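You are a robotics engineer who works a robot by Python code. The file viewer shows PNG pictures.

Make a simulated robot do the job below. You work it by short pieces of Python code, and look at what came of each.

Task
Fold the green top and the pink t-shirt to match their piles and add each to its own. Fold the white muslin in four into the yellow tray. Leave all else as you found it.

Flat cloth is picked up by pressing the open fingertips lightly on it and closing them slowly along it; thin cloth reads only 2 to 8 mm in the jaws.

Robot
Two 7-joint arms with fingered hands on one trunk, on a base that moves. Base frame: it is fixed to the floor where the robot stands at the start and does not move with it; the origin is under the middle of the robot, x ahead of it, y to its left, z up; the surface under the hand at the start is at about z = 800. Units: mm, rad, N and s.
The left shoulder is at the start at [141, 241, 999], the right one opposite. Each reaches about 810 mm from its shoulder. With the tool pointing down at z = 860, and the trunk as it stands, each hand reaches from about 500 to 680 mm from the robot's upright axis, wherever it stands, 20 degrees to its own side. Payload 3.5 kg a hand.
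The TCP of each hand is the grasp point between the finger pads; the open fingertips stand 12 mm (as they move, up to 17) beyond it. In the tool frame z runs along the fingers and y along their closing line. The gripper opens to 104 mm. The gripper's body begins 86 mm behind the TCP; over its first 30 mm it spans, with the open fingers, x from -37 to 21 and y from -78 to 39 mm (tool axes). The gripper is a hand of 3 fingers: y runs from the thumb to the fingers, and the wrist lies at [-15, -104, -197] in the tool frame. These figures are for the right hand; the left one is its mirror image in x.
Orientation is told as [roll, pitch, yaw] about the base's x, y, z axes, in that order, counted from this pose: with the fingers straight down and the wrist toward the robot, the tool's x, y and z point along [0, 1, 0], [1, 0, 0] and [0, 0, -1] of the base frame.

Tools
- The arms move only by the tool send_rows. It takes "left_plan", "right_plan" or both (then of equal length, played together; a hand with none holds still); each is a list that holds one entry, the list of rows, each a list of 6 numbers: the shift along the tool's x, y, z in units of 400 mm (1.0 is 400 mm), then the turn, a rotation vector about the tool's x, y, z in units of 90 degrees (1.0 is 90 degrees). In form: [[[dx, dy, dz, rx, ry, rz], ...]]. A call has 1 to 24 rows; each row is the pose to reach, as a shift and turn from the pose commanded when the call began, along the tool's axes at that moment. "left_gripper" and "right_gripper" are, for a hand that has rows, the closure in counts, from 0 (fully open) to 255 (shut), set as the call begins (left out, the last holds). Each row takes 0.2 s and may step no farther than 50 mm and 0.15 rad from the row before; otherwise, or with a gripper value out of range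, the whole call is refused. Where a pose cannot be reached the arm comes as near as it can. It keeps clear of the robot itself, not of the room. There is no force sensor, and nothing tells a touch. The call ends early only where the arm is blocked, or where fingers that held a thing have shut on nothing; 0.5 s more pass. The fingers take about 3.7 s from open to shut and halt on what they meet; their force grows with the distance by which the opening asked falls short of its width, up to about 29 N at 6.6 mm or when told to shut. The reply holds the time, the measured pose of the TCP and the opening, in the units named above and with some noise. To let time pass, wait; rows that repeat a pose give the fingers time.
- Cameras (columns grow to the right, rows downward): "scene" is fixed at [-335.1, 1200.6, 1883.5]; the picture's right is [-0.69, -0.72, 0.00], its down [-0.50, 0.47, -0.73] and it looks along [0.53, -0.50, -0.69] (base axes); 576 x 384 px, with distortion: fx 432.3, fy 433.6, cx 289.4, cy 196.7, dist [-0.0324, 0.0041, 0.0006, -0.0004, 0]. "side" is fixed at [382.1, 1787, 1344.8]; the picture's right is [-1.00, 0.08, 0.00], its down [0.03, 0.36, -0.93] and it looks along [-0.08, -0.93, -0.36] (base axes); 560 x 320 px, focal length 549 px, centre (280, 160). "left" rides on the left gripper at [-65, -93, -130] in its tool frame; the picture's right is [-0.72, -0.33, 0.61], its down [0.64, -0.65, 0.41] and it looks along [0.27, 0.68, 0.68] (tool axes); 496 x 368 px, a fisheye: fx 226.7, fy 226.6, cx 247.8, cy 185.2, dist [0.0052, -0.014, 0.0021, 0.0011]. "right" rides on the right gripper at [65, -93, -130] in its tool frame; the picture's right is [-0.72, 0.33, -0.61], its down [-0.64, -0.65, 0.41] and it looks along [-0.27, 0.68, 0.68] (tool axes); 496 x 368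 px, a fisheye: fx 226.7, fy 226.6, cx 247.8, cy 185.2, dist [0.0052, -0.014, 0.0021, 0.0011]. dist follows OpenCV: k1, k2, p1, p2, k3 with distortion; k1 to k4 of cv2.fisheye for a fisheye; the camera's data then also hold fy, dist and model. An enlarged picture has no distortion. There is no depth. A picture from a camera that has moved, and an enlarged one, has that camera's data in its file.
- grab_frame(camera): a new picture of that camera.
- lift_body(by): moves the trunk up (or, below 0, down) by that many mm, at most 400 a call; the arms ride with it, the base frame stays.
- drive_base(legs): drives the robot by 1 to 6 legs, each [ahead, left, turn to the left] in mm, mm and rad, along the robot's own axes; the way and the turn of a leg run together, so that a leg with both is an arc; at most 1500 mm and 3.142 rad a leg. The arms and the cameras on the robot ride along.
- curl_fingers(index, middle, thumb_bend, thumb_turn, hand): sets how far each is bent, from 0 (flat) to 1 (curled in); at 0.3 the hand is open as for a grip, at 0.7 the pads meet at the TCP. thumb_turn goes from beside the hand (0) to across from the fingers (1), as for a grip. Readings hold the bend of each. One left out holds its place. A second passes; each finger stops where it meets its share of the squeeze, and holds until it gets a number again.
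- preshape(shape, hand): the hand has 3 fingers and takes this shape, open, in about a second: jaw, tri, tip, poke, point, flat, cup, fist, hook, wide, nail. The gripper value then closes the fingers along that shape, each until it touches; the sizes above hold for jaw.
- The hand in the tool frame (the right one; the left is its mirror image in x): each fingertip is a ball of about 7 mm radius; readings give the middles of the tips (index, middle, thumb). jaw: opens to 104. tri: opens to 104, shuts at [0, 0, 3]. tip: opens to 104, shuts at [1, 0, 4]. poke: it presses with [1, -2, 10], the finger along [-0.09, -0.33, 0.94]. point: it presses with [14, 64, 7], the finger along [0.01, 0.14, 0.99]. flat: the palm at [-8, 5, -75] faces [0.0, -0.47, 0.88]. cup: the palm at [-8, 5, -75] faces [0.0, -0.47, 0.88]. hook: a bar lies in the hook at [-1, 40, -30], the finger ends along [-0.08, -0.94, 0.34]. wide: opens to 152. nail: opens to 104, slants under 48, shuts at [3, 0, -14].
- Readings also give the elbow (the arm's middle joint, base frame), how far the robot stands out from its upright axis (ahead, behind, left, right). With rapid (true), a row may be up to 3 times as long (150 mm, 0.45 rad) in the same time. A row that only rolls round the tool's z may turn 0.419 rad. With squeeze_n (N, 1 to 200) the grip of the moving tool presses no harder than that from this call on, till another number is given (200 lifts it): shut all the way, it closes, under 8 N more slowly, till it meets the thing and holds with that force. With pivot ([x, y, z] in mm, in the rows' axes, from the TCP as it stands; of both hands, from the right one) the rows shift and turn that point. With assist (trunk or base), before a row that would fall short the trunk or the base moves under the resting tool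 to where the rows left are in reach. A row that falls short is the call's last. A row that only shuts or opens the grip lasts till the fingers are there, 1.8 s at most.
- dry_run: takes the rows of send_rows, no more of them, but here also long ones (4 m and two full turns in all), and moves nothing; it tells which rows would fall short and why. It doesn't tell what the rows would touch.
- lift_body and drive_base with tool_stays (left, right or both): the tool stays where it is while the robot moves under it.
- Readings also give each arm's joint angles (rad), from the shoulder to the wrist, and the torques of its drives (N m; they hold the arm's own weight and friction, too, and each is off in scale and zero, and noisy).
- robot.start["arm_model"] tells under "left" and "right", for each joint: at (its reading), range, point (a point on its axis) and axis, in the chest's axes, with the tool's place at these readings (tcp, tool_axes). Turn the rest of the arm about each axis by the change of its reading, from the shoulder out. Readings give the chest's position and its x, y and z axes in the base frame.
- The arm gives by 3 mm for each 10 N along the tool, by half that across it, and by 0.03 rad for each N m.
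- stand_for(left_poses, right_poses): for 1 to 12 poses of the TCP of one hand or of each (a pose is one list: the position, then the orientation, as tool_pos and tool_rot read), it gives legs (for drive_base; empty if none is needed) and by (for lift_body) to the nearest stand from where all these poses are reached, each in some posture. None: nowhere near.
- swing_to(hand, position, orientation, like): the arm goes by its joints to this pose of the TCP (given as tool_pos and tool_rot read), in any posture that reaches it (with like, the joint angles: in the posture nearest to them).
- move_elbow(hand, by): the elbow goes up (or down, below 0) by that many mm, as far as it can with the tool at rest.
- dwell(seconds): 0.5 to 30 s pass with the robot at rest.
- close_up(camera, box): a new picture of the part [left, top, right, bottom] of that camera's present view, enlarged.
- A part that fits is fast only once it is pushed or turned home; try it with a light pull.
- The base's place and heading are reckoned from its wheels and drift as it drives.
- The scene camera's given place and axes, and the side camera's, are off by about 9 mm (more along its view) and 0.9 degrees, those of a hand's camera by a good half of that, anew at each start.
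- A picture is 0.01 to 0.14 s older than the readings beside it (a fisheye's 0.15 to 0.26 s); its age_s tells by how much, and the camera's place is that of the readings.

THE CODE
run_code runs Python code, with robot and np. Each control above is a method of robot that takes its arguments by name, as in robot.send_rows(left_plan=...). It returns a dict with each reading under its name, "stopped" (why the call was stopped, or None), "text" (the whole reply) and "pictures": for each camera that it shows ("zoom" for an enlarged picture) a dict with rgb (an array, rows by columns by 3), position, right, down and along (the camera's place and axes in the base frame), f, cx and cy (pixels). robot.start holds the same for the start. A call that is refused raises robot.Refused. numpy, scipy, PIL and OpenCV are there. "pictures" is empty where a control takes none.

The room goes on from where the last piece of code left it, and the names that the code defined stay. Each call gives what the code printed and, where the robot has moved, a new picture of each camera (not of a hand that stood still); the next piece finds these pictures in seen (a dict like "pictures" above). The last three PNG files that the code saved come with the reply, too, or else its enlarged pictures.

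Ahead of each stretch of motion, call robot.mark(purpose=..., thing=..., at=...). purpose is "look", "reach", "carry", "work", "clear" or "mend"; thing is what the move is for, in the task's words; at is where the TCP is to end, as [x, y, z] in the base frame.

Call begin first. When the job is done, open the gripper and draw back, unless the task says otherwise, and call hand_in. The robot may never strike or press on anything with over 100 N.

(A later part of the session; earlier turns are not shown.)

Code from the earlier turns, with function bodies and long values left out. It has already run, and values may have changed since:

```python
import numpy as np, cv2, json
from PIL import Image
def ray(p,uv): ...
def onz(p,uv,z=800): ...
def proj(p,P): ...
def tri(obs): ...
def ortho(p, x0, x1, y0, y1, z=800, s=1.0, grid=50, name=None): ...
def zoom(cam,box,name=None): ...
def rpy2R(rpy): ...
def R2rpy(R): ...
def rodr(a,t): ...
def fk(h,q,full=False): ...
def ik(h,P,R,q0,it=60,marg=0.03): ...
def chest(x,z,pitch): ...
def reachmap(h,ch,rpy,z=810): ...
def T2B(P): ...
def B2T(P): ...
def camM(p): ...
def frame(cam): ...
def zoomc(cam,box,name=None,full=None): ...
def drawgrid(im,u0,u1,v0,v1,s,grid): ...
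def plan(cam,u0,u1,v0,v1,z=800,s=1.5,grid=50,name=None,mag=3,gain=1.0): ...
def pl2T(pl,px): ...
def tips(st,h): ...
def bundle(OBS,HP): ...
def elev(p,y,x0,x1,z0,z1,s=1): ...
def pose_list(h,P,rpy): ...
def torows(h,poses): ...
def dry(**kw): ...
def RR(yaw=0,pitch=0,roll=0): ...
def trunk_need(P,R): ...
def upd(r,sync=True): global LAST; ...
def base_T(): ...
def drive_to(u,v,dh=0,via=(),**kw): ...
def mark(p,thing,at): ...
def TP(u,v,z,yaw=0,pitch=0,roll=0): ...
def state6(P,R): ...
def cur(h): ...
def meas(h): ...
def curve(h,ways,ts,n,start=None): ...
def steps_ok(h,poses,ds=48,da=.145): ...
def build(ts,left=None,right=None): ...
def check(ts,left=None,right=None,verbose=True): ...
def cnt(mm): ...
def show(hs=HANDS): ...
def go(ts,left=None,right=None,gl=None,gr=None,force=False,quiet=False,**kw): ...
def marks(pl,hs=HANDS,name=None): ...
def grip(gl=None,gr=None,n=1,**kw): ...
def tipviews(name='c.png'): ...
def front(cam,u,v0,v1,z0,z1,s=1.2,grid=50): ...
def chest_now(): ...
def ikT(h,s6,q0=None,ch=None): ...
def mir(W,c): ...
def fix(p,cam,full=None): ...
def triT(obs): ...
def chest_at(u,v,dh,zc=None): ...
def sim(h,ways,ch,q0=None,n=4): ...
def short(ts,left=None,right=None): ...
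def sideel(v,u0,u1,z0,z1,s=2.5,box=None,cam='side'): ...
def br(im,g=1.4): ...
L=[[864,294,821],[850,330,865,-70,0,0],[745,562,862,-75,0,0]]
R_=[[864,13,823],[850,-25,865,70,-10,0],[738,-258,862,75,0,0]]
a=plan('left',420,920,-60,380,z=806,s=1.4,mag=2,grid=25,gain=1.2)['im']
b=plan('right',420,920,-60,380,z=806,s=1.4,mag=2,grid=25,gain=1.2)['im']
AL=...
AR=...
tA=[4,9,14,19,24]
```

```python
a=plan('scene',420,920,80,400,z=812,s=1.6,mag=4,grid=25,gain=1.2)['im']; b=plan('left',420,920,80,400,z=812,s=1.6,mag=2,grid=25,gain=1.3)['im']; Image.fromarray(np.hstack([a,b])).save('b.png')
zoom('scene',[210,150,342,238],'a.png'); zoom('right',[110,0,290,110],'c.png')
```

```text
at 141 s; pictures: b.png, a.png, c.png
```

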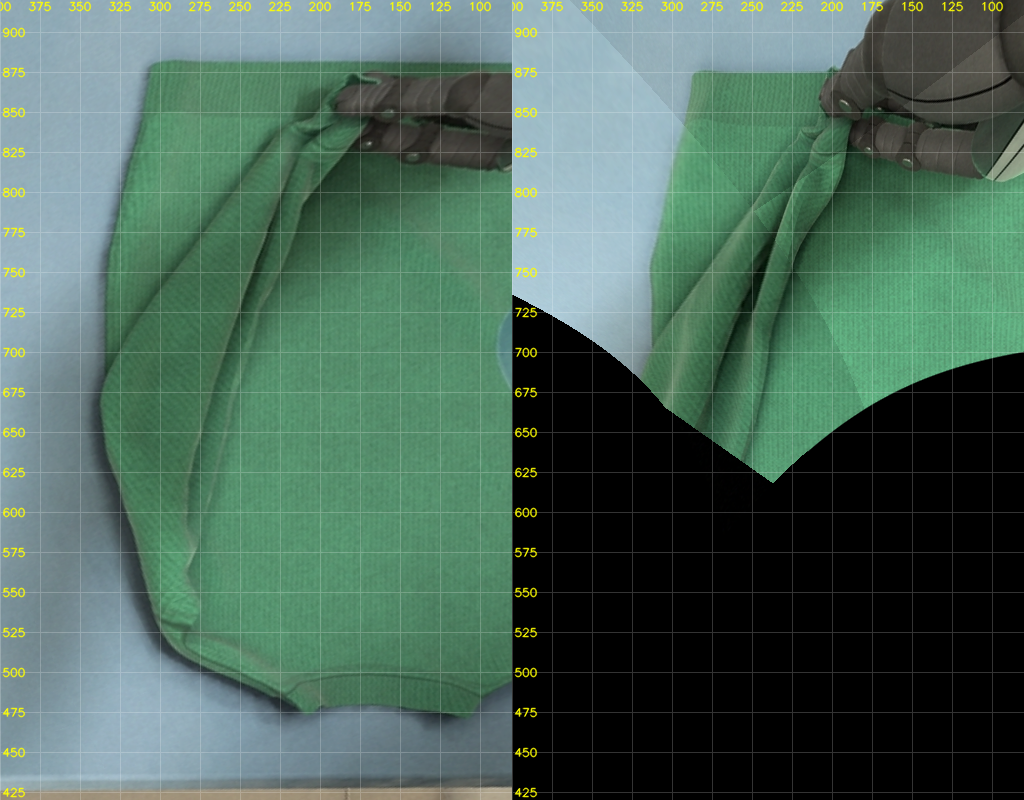

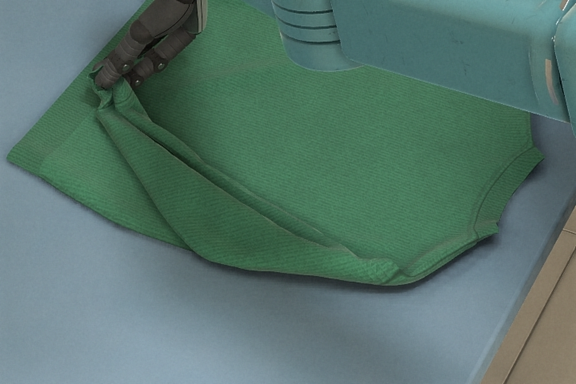

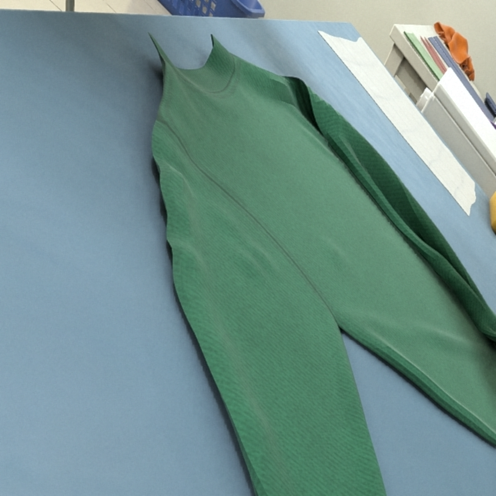

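```python
mark('work','green top',[838,128,830])
r=go([4],[[838,190,834]],None,gl=28,quiet=True)
L=[[832,195,875,-85,35,20],[770,290,905,-55,15,8],[680,335,885,-25,0,0],[652,335,865,-17,0,0],[652,335,862]]
R_=[[735,-231,870,78,6,0],[765,-130,950,82,18,-5],[795,-15,965,88,30,-15],[825,88,900,90,42,-24],[836,124,830,90,48,-26]]
r=go(tA,L,R_,gl=100)
plan('left',420,920,-60,400,z=812,s=1.5,mag=2,grid=25,gain=1.2,name='b.png'); zoom('side',[60,100,280,226],'a.png')
```

```text
left at [653.1, 335.1, 861.2, -17.3, -0.2, -0.1] err [1.1, 0.1, -0.8] gap 98.0 tips [[-6.3, 57.1, 4.3], [11.5, 57.3, 4.2], [-0.1, -57.6, 2.0]] elbow [428.0, 628.0, 1072.0]
right at [836.8, 124.4, 830.1, 90.0, 48.1, -26.1] err [0.8, 0.4, 0.1] gap 0.0 tips [[7.2, 1.6, 3.8], [-10.3, 1.1, 4.3], [-1.6, -7.8, 3.4]] elbow [556.0, 18.0, 1103.0]
at 150 s; pictures: scene, right, left, side, b.png, a.png
```

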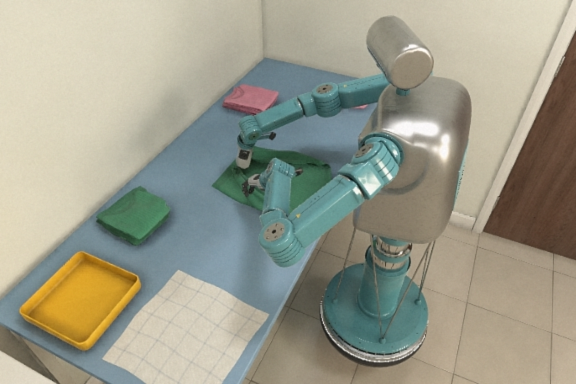

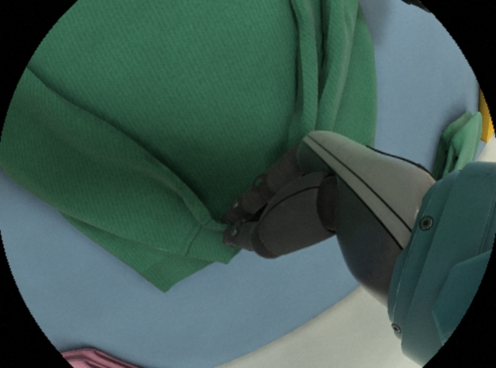

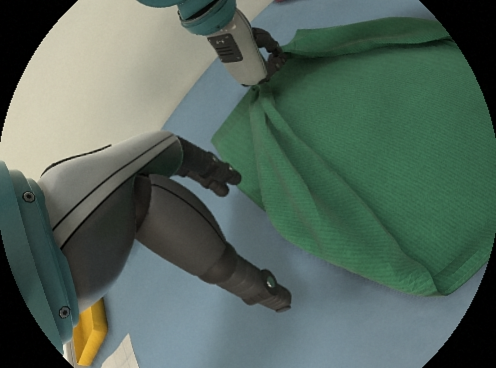

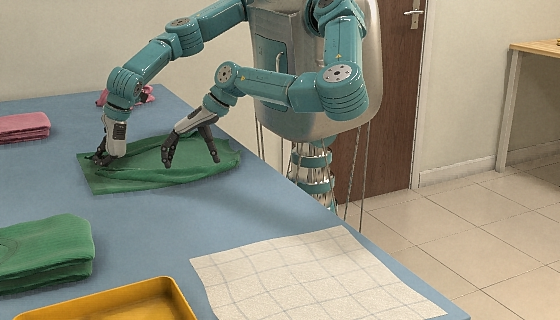

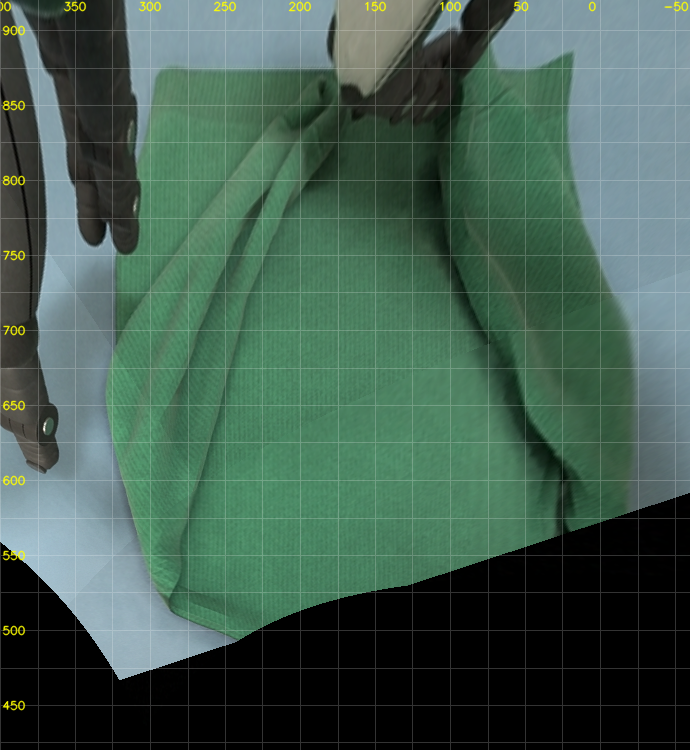

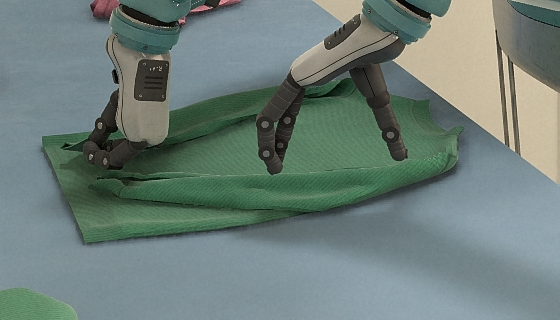

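```python
mark('work','green top',[662,205,821])
L=[[668,338,838],[670,315,826],[668,260,823],[662,205,821],[655,180,860]]
R_=[[836,124,833],[832,118,872,88,35,-20],[830,50,890,88,15,-10],[835,0,880,88,0,0],[835,-5,870]]
r=go([4,7,12,18,22],L,R_,gr=30)
a=plan('scene',420,920,-60,380,z=812,s=1.5,mag=3,grid=25,gain=1.2)['im']; b=plan('right',420,920,-60,380,z=812,s=1.5,mag=2,grid=25,gain=1.2)['im']; Image.fromarray(np.hstack([a,b])).save('b.png'); zoom('side',[60,100,280,226],'a.png')
```

```text
left at [655.7, 179.5, 860.0, -17.2, -0.2, -0.2] err [0.7, -0.5, 0.0] gap 98.0 tips [[-6.3, 57.1, 4.3], [11.5, 57.3, 4.2], [-0.1, -57.6, 2.0]] elbow [510.0, 498.0, 1013.0]
right at [835.6, -4.1, 869.7, 88.0, 0.3, 0.0] err [0.6, 0.9, -0.3] gap 29.0 tips [[6.4, 21.9, 4.6], [-11.5, 22.0, 3.3], [0.1, -22.9, 3.1]] elbow [573.0, -154.0, 1100.0]
at 155 s; pictures: scene, right, left, side, b.png, a.png
```

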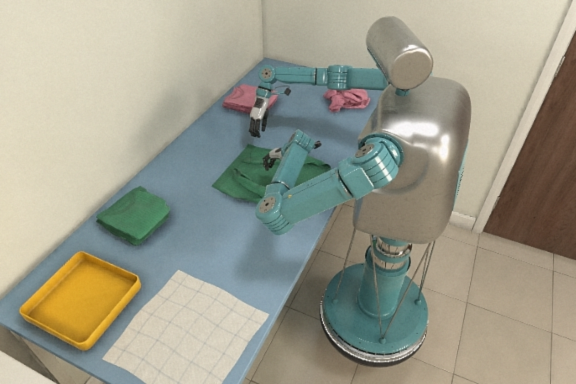

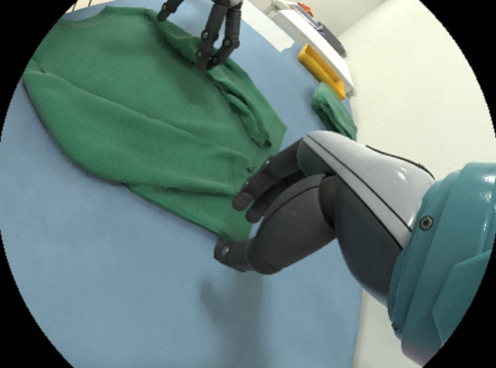

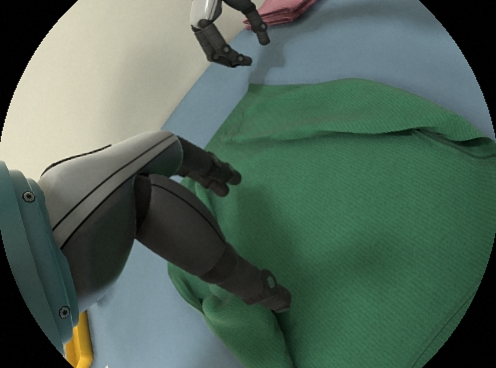

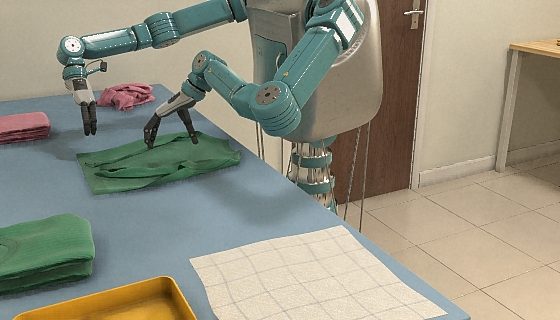

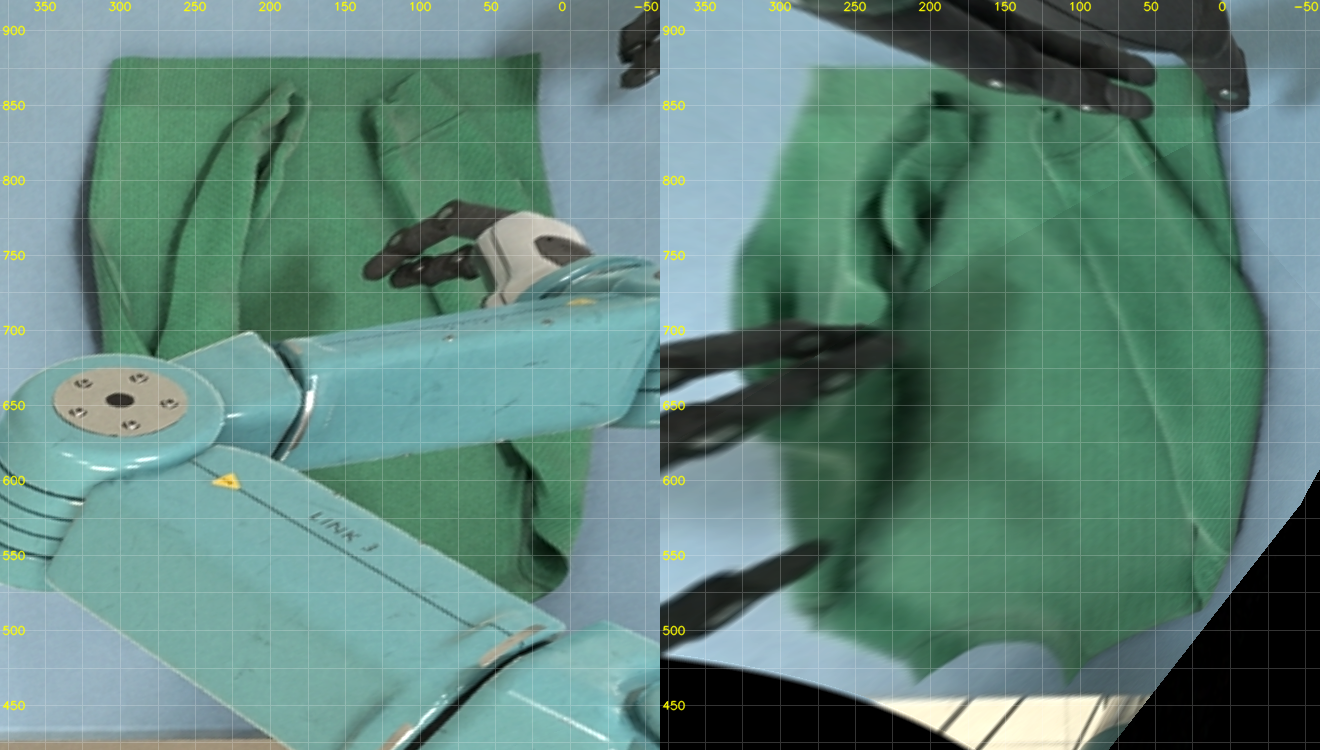

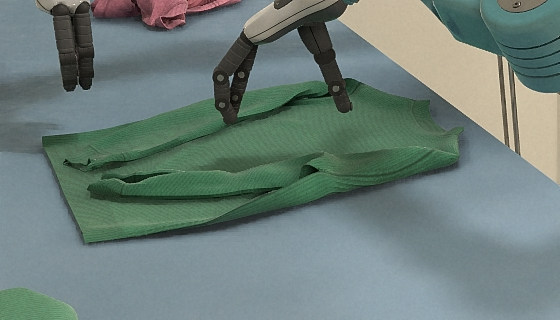

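```python
mark('reach','green top',[695,8,812])
r=go([8,15],[[600,90,885,-65,0,0],[563,2,850,-90,2,0]],[[830,6,865],[826,15,850,88,-1,0]],gl=30,gr=28)
a=plan('left',460,900,-70,150,z=810,s=1.8,mag=2,grid=25,gain=1.3); b=plan('right',460,900,-70,340,z=810,s=1.8,mag=2,grid=25,gain=1.3); Image.fromarray(np.hstack([marks(a),marks(b)])).save('b.png'); zoom('side',[70,115,260,215],'a.png')
```

```text
left at [563.8, 1.9, 849.0, -89.9, 2.0, -0.1] err [0.8, -0.1, -1.0] gap 30.8 tips [[-6.4, 21.8, 3.9], [10.5, 22.2, 4.5], [0.1, -23.1, 2.5]] elbow [555.0, 379.0, 1045.0]
right at [827.3, 15.6, 850.4, 88.0, -0.8, -0.0] err [1.3, 0.6, 0.4] gap 27.6 tips [[5.2, 21.0, 4.1], [-10.7, 20.8, 3.9], [-0.4, -22.4, 3.2]] elbow [568.0, -152.0, 1086.0]
at 158 s; pictures: scene, right, left, side, b.png, a.png
```

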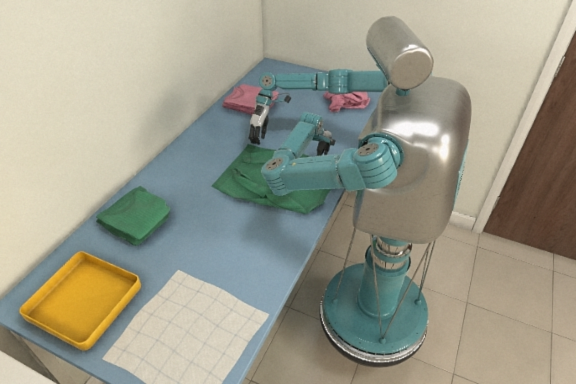

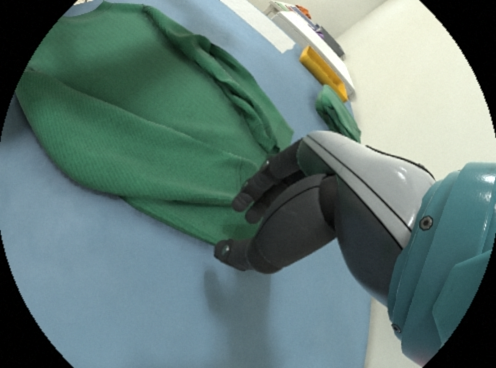

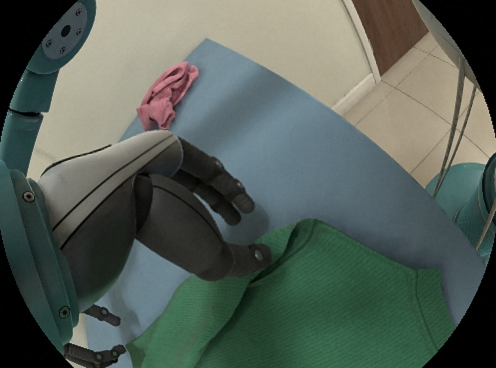

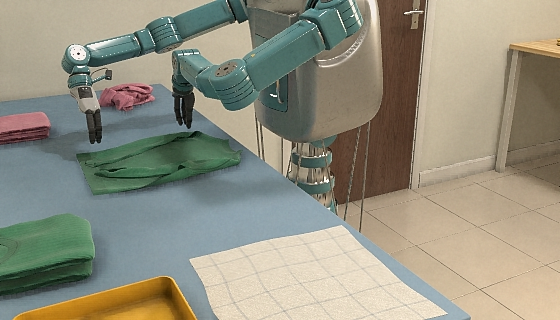

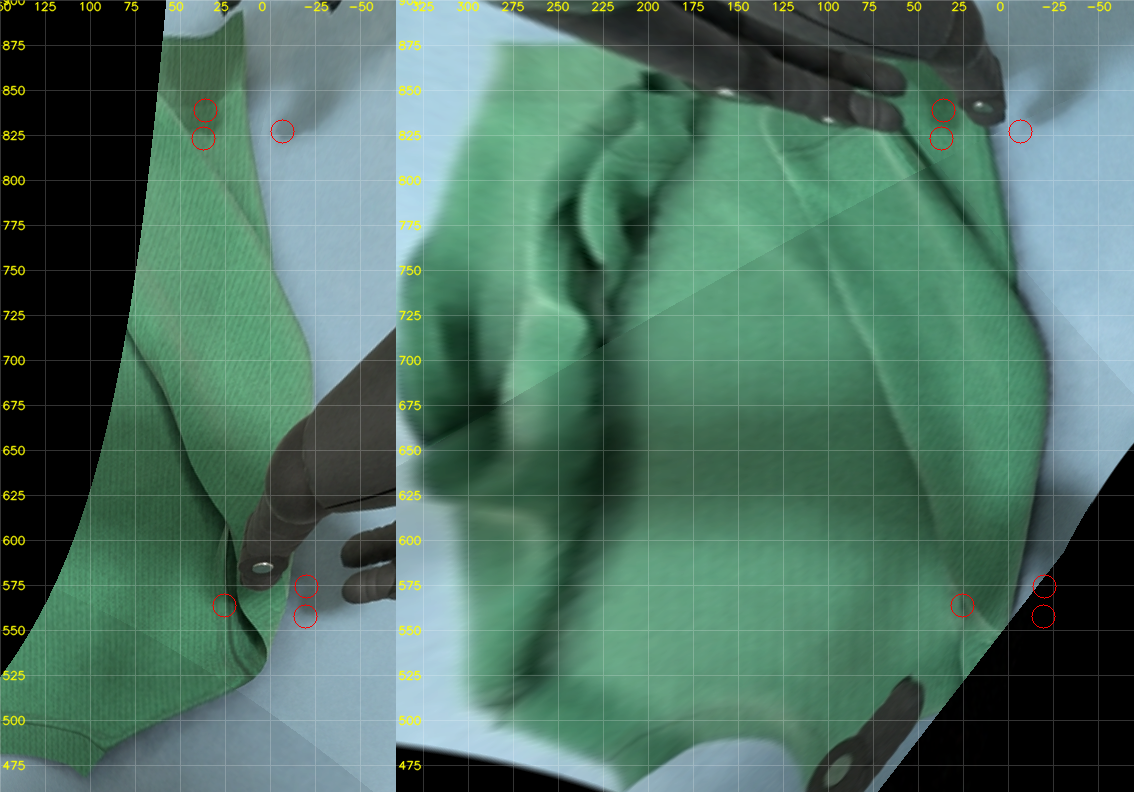

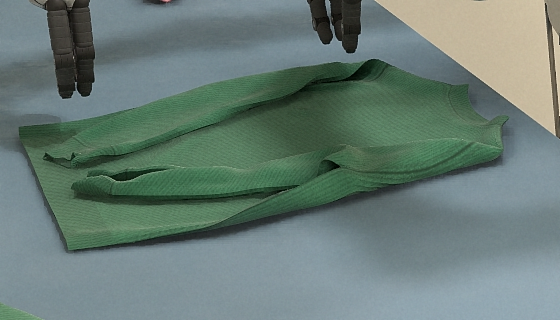

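```python
r=go([6],[[560,5,812]],[[828,19,811.5]],quiet=True)
r=go([6,7],[[560,13,812],[560,13,812]],[[828,25,812],[828,25,812]],gl=0,gr=0)
mark('work','green top',[695,116,828])
L=[[560,24,848,-90,-10,0],[560,68,872,-90,-26,0],[560,106,852,-90,-38,0],[560,120,832,-90,-43,0]]
R_=[[828,34,844,88,12,-4],[829,72,864,89,30,-12],[830,103,846,90,43,-19],[830,114,828,90,50,-22]]
r=go([5,10,15,18],L,R_)
plan('right',420,920,-60,380,z=812,s=1.5,mag=2,grid=25,gain=1.3,name='b.png'); zoom('side',[60,100,280,226],'a.png')
```

```text
left at [560.7, 12.9, 812.8, -89.9, 2.0, 0.0] err [0.7, -0.1, 0.8] gap 0.0 tips [[-6.8, 2.9, 3.7], [9.8, 2.3, 3.5], [0.2, -10.0, 3.8]] elbow [545.0, 388.0, 1027.0]
right at [829.4, 25.4, 813.9, 88.0, -0.9, -0.1] err [1.4, 0.4, 1.9] gap 0.0 tips [[6.5, 6.4, 5.5], [-11.3, -0.9, 3.0], [1.0, -4.7, 4.0]] elbow [572.0, -110.0, 1083.0]
left at [561.0, 120.6, 831.8, -90.1, -43.2, 0.1] err [1.0, 0.6, -0.2] gap 0.0 tips [[-6.8, 2.9, 3.7], [9.8, 2.3, 3.5], [1.6, -9.3, 3.3]] elbow [409.0, 549.0, 961.0]
right at [830.8, 114.7, 828.2, 89.9, 49.9, -22.3] err [0.8, 0.7, 0.2] gap 0.0 tips [[8.0, 6.2, 4.5], [-11.2, 0.5, 2.8], [0.9, -2.6, 3.4]] elbow [540.0, 51.0, 1104.0]
at 168 s; pictures: scene, right, left, side, b.png, a.png
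```

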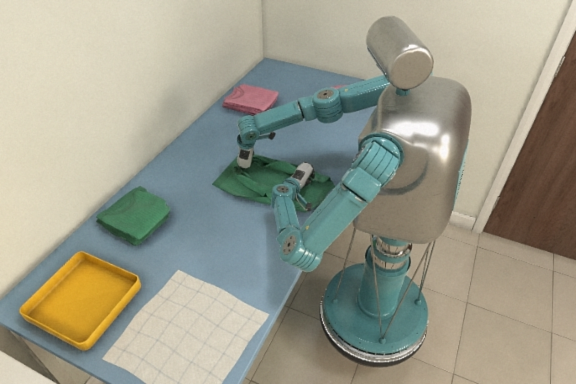

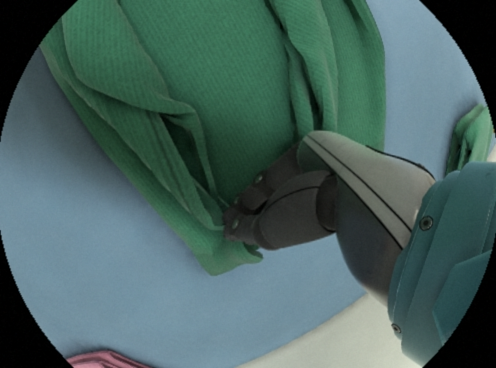

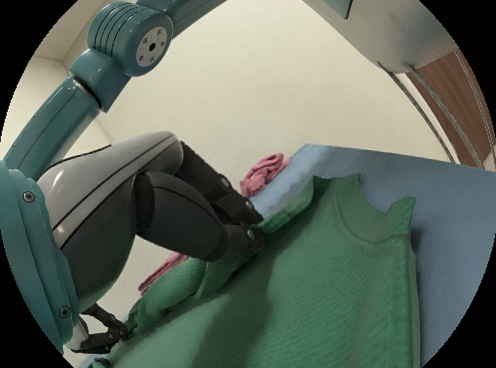

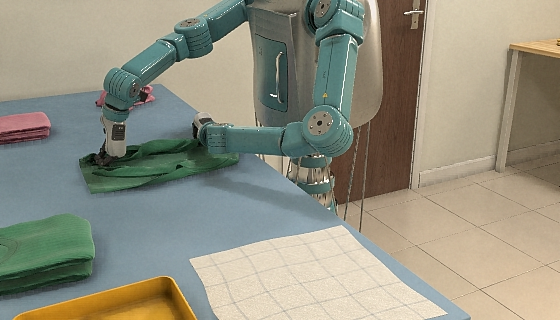

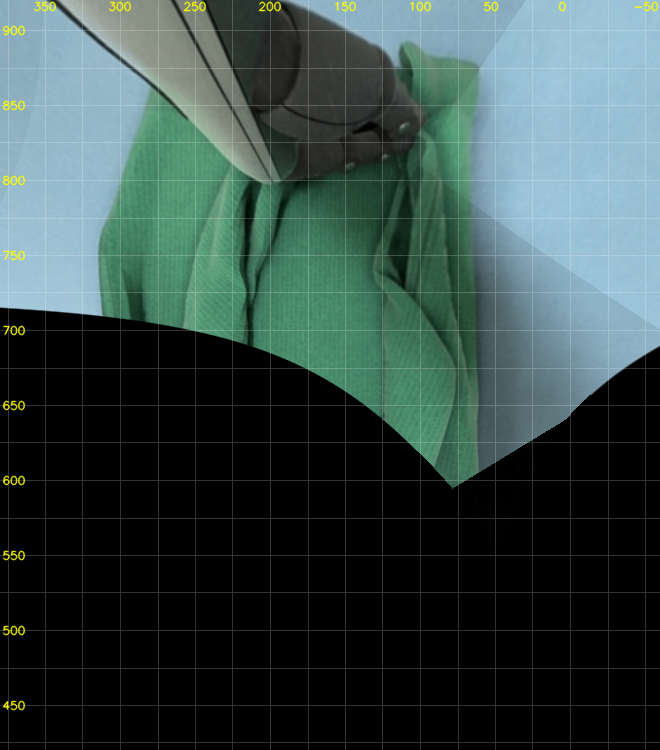

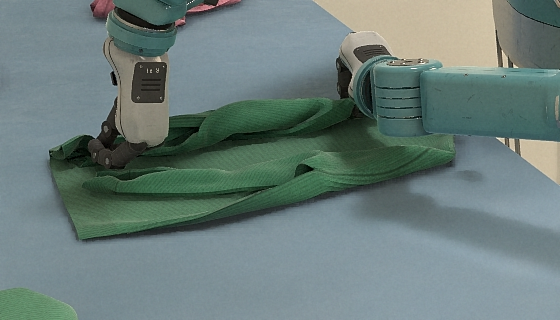

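```python
mark('clear','green top',[675,35,875])
L=[[560,122,835],[565,160,885,-90,-28,0],[690,290,905,-88,-8,0],[828,300,880,-88,0,0]]
R_=[[830,115,832],[826,112,875,88,38,-18],[760,55,895,80,14,-6],[678,32,878,75,0,0]]
r=go([4,9,15,22],L,R_,gl=28,gr=26)
a=plan('left',450,900,30,350,z=818,s=1.8,mag=2,grid=25,gain=1.3); b=plan('right',450,900,30,350,z=818,s=1.8,mag=2,grid=25,gain=1.3); Image.fromarray(np.hstack([a['im'],b['im']])).save('b.png'); zoom('side',[70,115,260,215],'a.png')
```

```text
left at [828.3, 300.1, 879.6, -88.3, -0.1, -0.2] err [0.3, 0.1, -0.4] gap 29.0 tips [[-6.5, 20.6, 3.1], [11.8, 22.0, 4.1], [-0.1, -21.8, 2.9]] elbow [569.0, 465.0, 1111.0]
right at [679.6, 32.3, 878.0, 75.1, 0.0, 0.1] err [1.6, 0.3, 0.0] gap 25.5 tips [[6.1, 19.9, 4.4], [-10.9, 20.5, 4.2], [0.1, -20.6, 3.0]] elbow [489.0, -288.0, 1065.0]
at 174 s; pictures: scene, right, left, side, b.png, a.png
```

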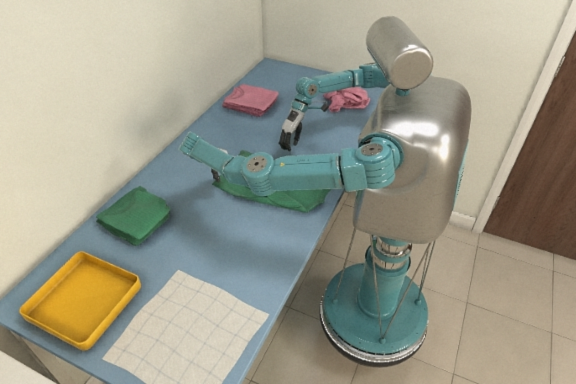

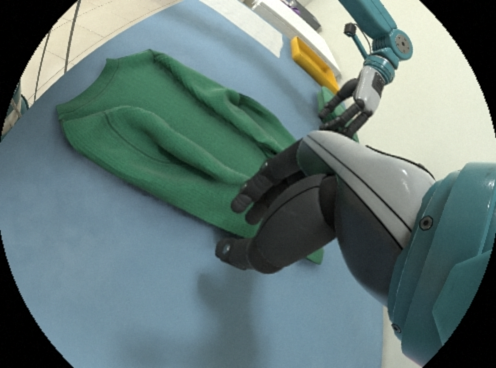

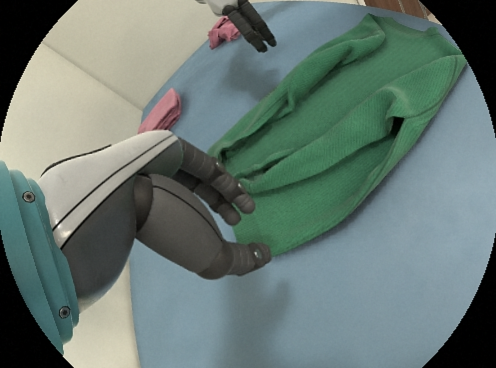

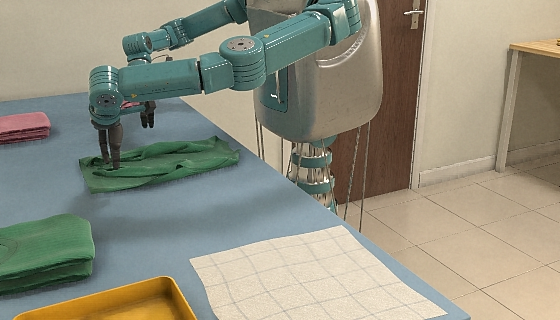

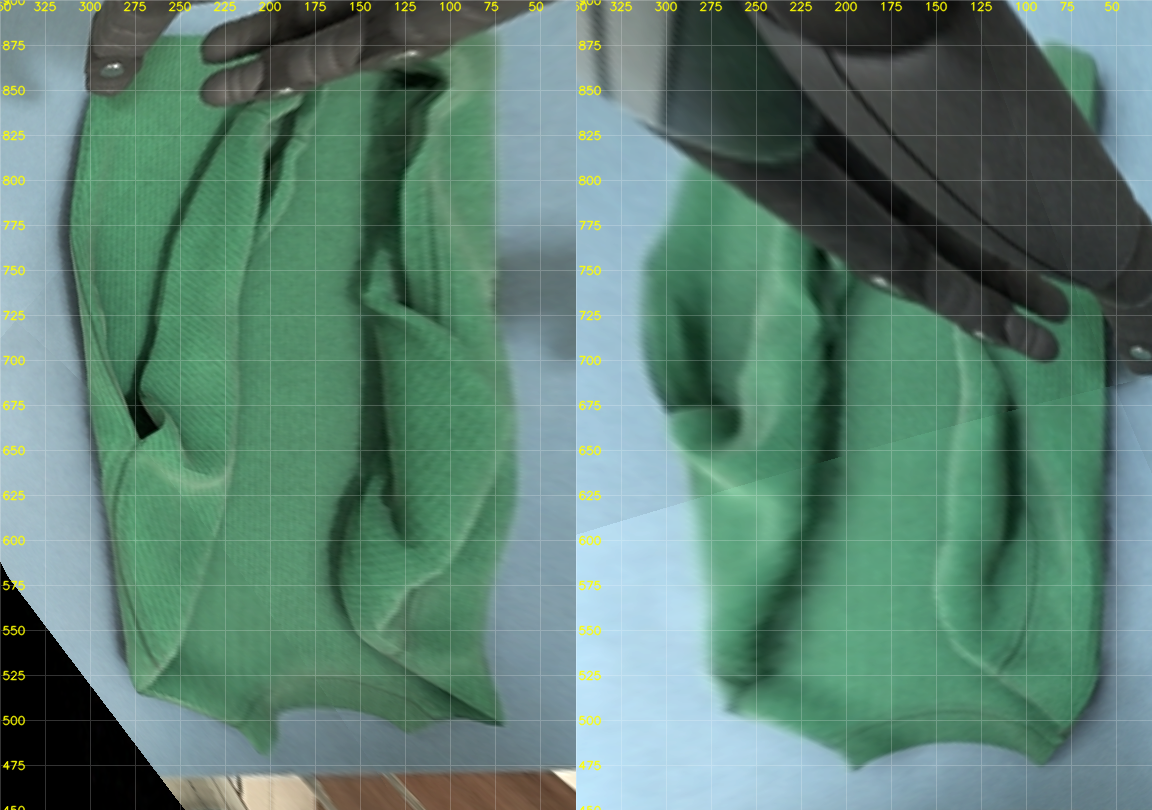

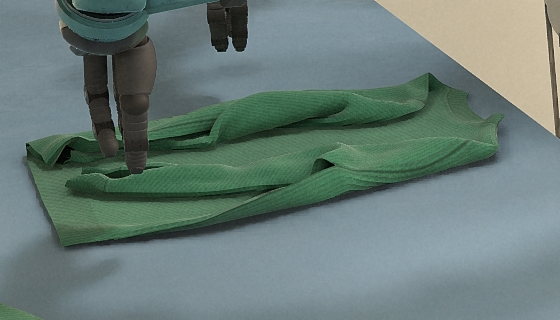

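```python
mark('work','green top',[668,175,826])
R_=[[672,48,848,85,0,0],[670,70,837],[668,125,835],[666,168,825],[640,200,862,88,0,0],[592,238,856,90,0,0]]
L=[[820,300,872],[810,299,862],[804,298,855],[802,298,850,-88,-1,0],[802,298,850],[802,298,850]]
r=go([4,6,11,15,19,23],L,R_,gl=28,gr=28)
a=plan('left',450,900,30,350,z=818,s=1.8,mag=2,grid=25,gain=1.3); b=plan('right',450,900,30,350,z=818,s=1.8,mag=2,grid=25,gain=1.3); Image.fromarray(np.hstack([marks(a),marks(b)])).save('b.png'); zoom('side',[70,115,260,215],'a.png')
```

```text
left at [802.5, 298.3, 849.2, -88.2, -0.9, -0.2] err [0.5, 0.3, -0.8] gap 29.0 tips [[-6.5, 20.6, 3.1], [11.8, 22.0, 4.1], [-0.1, -21.8, 2.9]] elbow [554.0, 495.0, 1093.0]
right at [593.1, 239.4, 856.0, 90.2, 0.1, -0.1] err [1.1, 1.4, 0.0] gap 26.9 tips [[5.8, 20.3, 4.3], [-10.7, 21.0, 4.1], [-0.1, -21.6, 3.2]] elbow [542.0, -135.0, 1026.0]
at 179 s; pictures: scene, right, left, side, b.png, a.png
```

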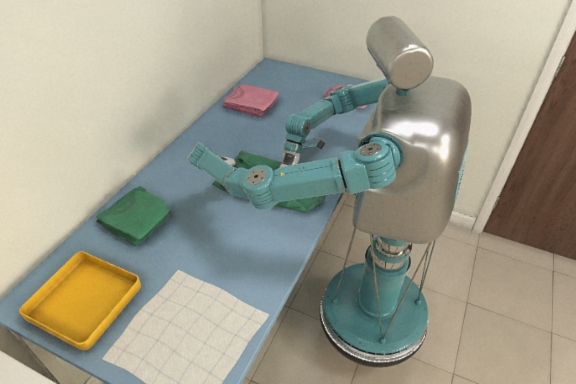

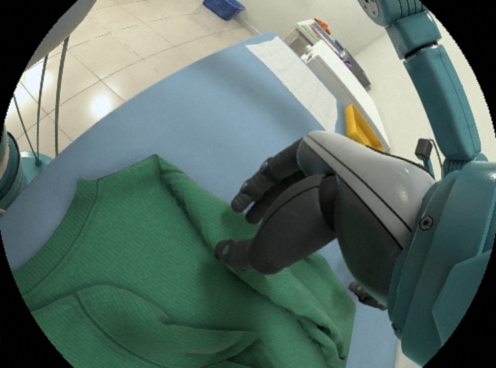

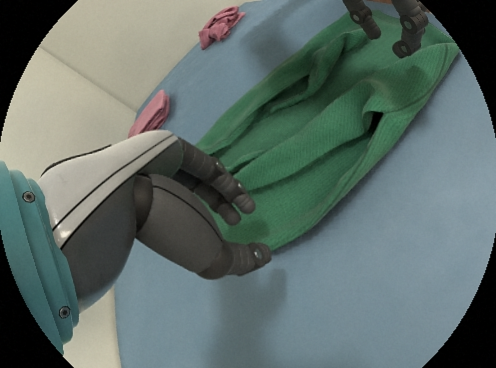

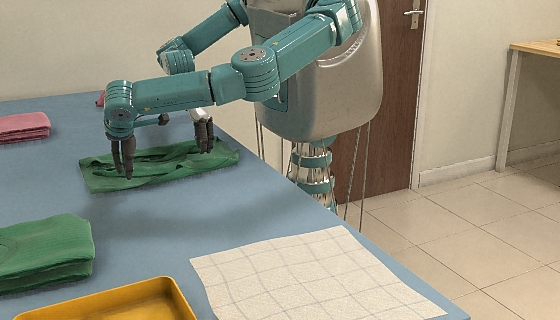

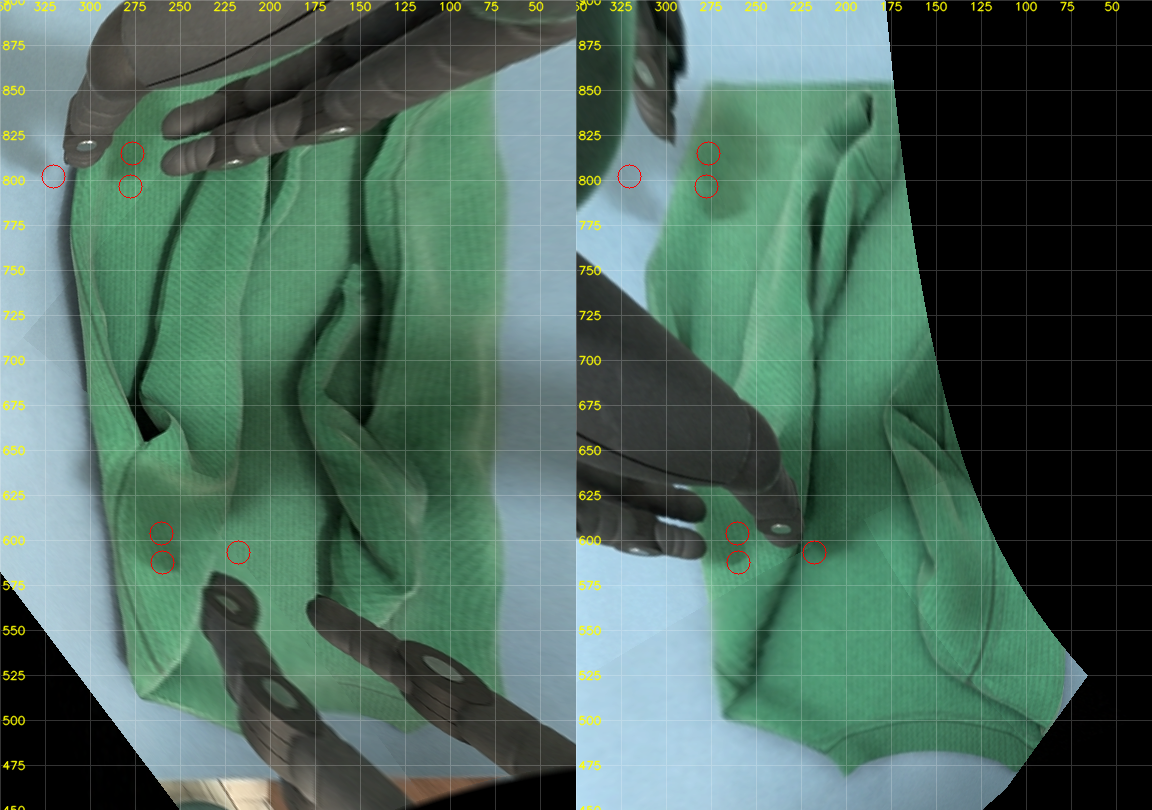

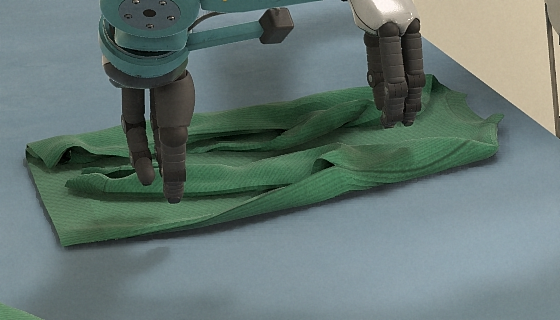

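```python
mark('reach','green top',[700,266,815])
r=go([6],[[808,296,811.5]],[[588,237,821]],quiet=True)
r=go([6,7],[[808,290,812],[808,290,812]],[[588,237,821],[588,237,821]],gl=0,gr=0)
mark('work','green top',[700,175,832])
L=[[808,282,845,-88,12,3],[809,243,866,-89,28,10],[810,205,852,-90,40,16],[810,190,834,-90,47,20]]
R_=[[588,226,842,90,-4,0],[588,198,854,90,-10,0],[588,172,848,90,-16,0],[588,160,834,90,-20,0]]
r=go([5,10,15,18],L,R_)
a=plan('left',450,900,30,350,z=818,s=1.8,mag=2,grid=25,gain=1.3); b=plan('scene',450,900,30,350,z=815,s=1.8,mag=4,grid=25,gain=1.3); Image.fromarray(np.hstack([a['im'],b['im']])).save('b.png'); zoom('side',[70,115,260,215],'a.png')
```

```text
left at [809.1, 290.4, 813.0, -88.2, -1.0, -0.2] err [1.1, 0.4, 1.0] gap 0.0 tips [[-7.5, 5.0, 5.1], [8.5, 2.3, 2.9], [-0.6, -6.9, 3.9]] elbow [558.0, 464.0, 1077.0]
right at [589.1, 238.1, 821.2, 90.2, 0.1, -0.1] err [1.1, 1.1, 0.2] gap 0.0 tips [[5.7, -0.5, 2.7], [-11.9, -0.9, 2.4], [-2.6, 1.4, 0.6]] elbow [534.0, -137.0, 1014.0]
left at [810.6, 189.7, 833.3, -90.0, 46.8, 20.2] err [0.6, -0.3, -0.7] gap 0.0 tips [[-7.5, 5.0, 5.1], [7.7, 3.2, 3.4], [0.8, -7.7, 3.0]] elbow [575.0, 321.0, 1116.0]
right at [589.2, 160.1, 833.6, 90.1, -19.9, 0.1] err [1.2, 0.1, -0.4] gap 0.0 tips [[5.2, 1.9, 4.3], [-12.4, 1.2, 3.3], [-3.1, -3.3, 1.1]] elbow [472.0, -251.0, 1001.0]
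at 190 s; pictures: scene, right, left, side, b.png, a.png
```

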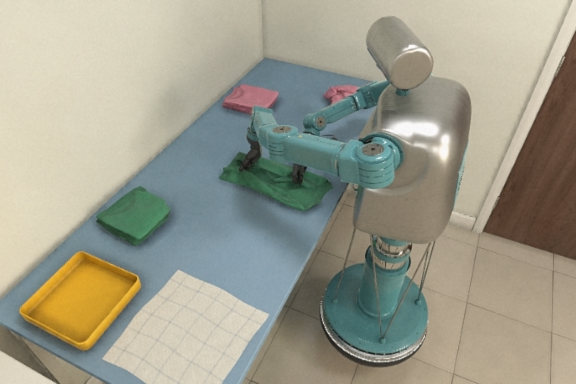

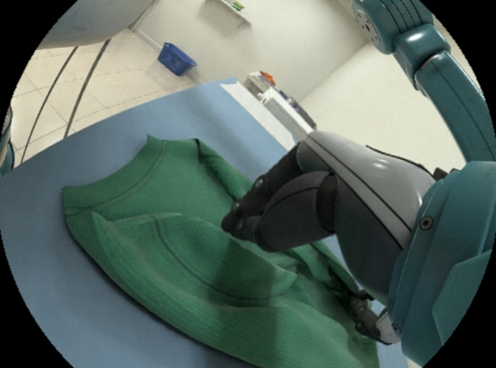

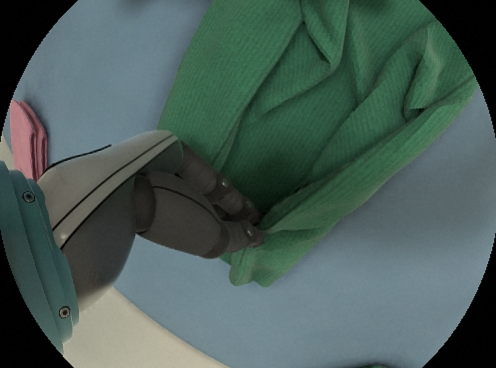

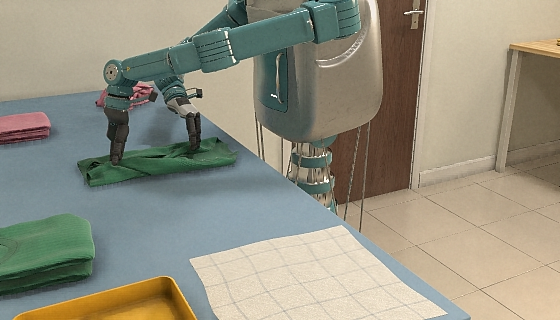

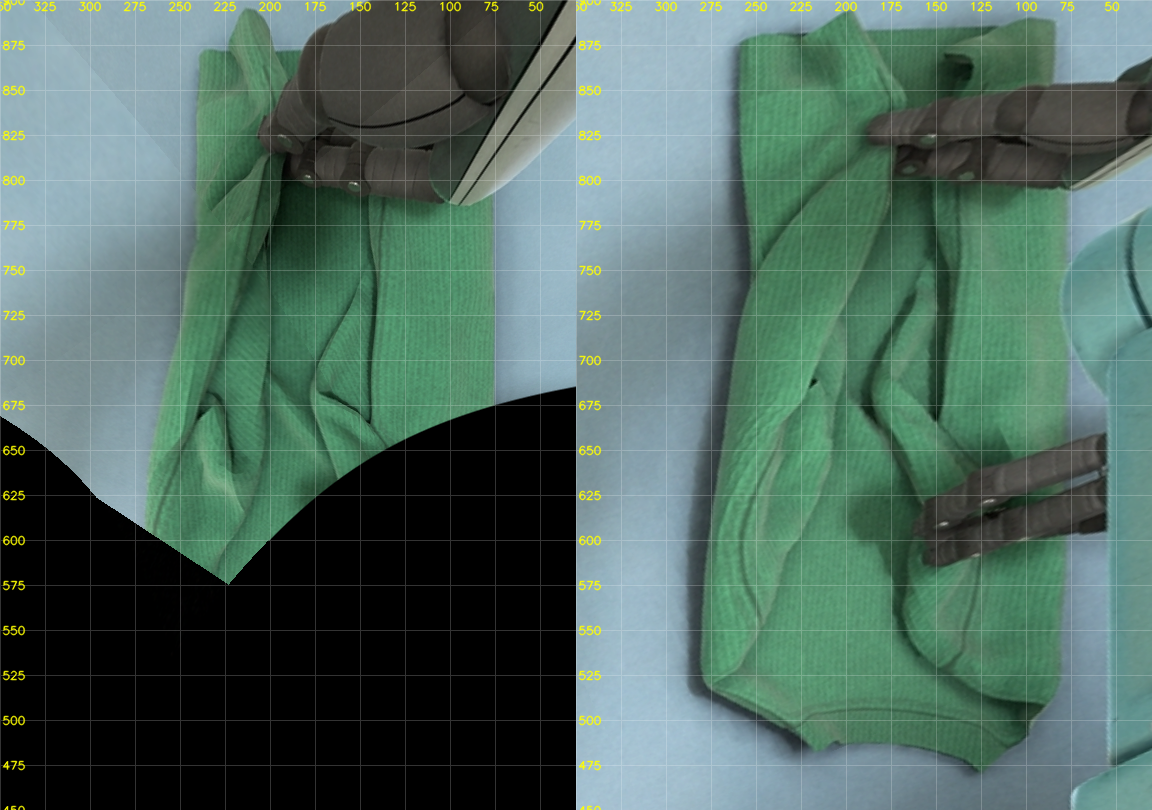

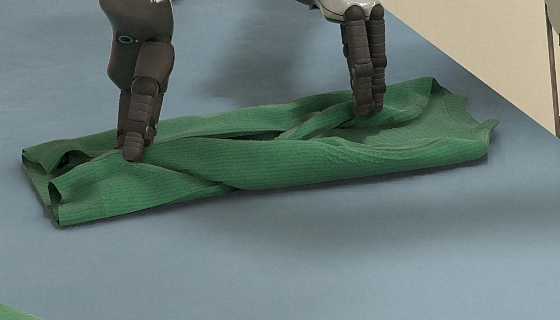

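```python
mark('mend','green top',[580,246,818])
r=go([4,9,13],None,[[586,180,858,90,-10,0],[580,246,858,90,0,0],[580,246,817]],gr=42,quiet=True)
r=grip(gr=0)
tipviews()
```

```text
t 195.7 stopped None
right at [581.2, 247.0, 817.6, 90.2, -0.2, -0.1] err [1.2, 1.0, 0.6] gap 0.0 tips [[6.7, 4.5, 3.8], [-10.2, 3.3, 4.8], [0.4, -11.2, 3.9]] elbow [534.0, -131.0, 1011.0]
at 196 s; pictures: scene, right, side, c.png
```

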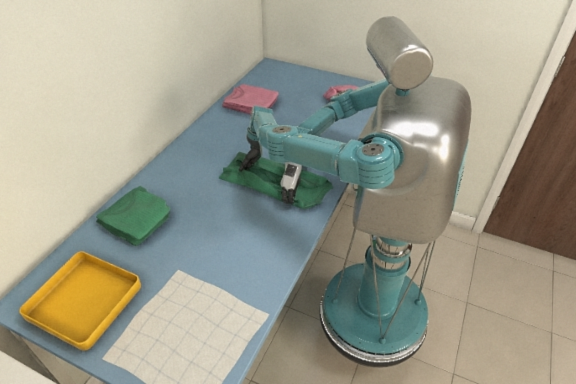

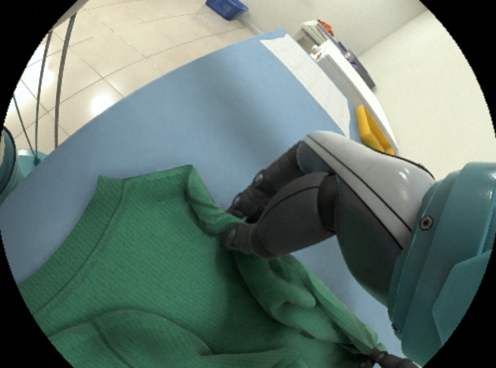

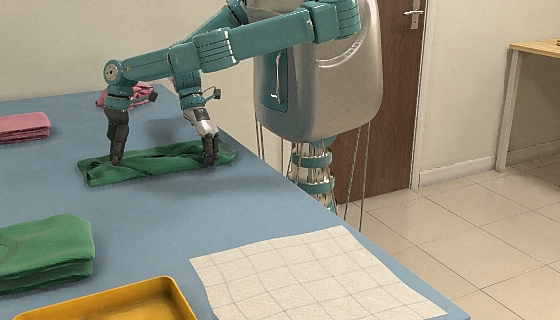

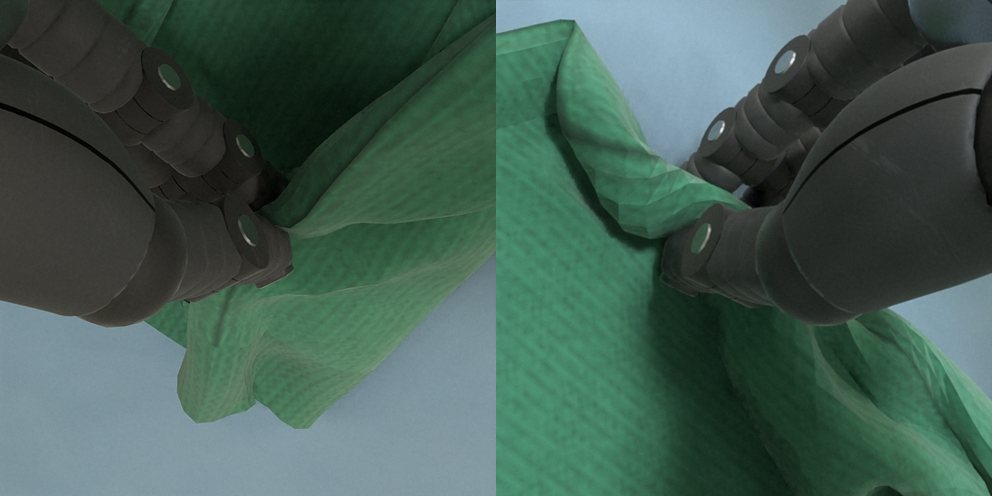

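```python
mark('work','green top',[578,198,830])
r=go([4,8,12],[[810,190,834],[810,188,832],[810,186,829]],[[580,238,842,90,-12,0],[579,212,848,90,-30,0],[578,198,831,90,-42,0]])
a=plan('left',450,900,30,350,z=818,s=1.8,mag=2,grid=25,gain=1.3); b=plan('scene',450,900,30,350,z=815,s=1.8,mag=4,grid=25,gain=1.3); Image.fromarray(np.hstack([a['im'],b['im']])).save('b.png'); zoom('side',[70,115,260,215],'a.png')
```

```text
left at [810.9, 186.2, 828.4, -90.1, 46.8, 20.1] err [0.9, 0.2, -0.6] gap 0.0 tips [[-7.5, 5.0, 5.1], [7.7, 3.2, 3.4], [0.8, -7.7, 3.0]] elbow [570.0, 316.0, 1102.0]
right at [579.5, 198.8, 830.7, 90.1, -41.8, -0.1] err [1.5, 0.8, -0.3] gap 0.0 tips [[7.3, 4.9, 5.1], [-11.4, 3.3, 6.2], [-0.3, -10.2, 4.3]] elbow [424.0, -229.0, 949.0]
at 199 s; pictures: scene, right, left, side, b.png, a.png
```

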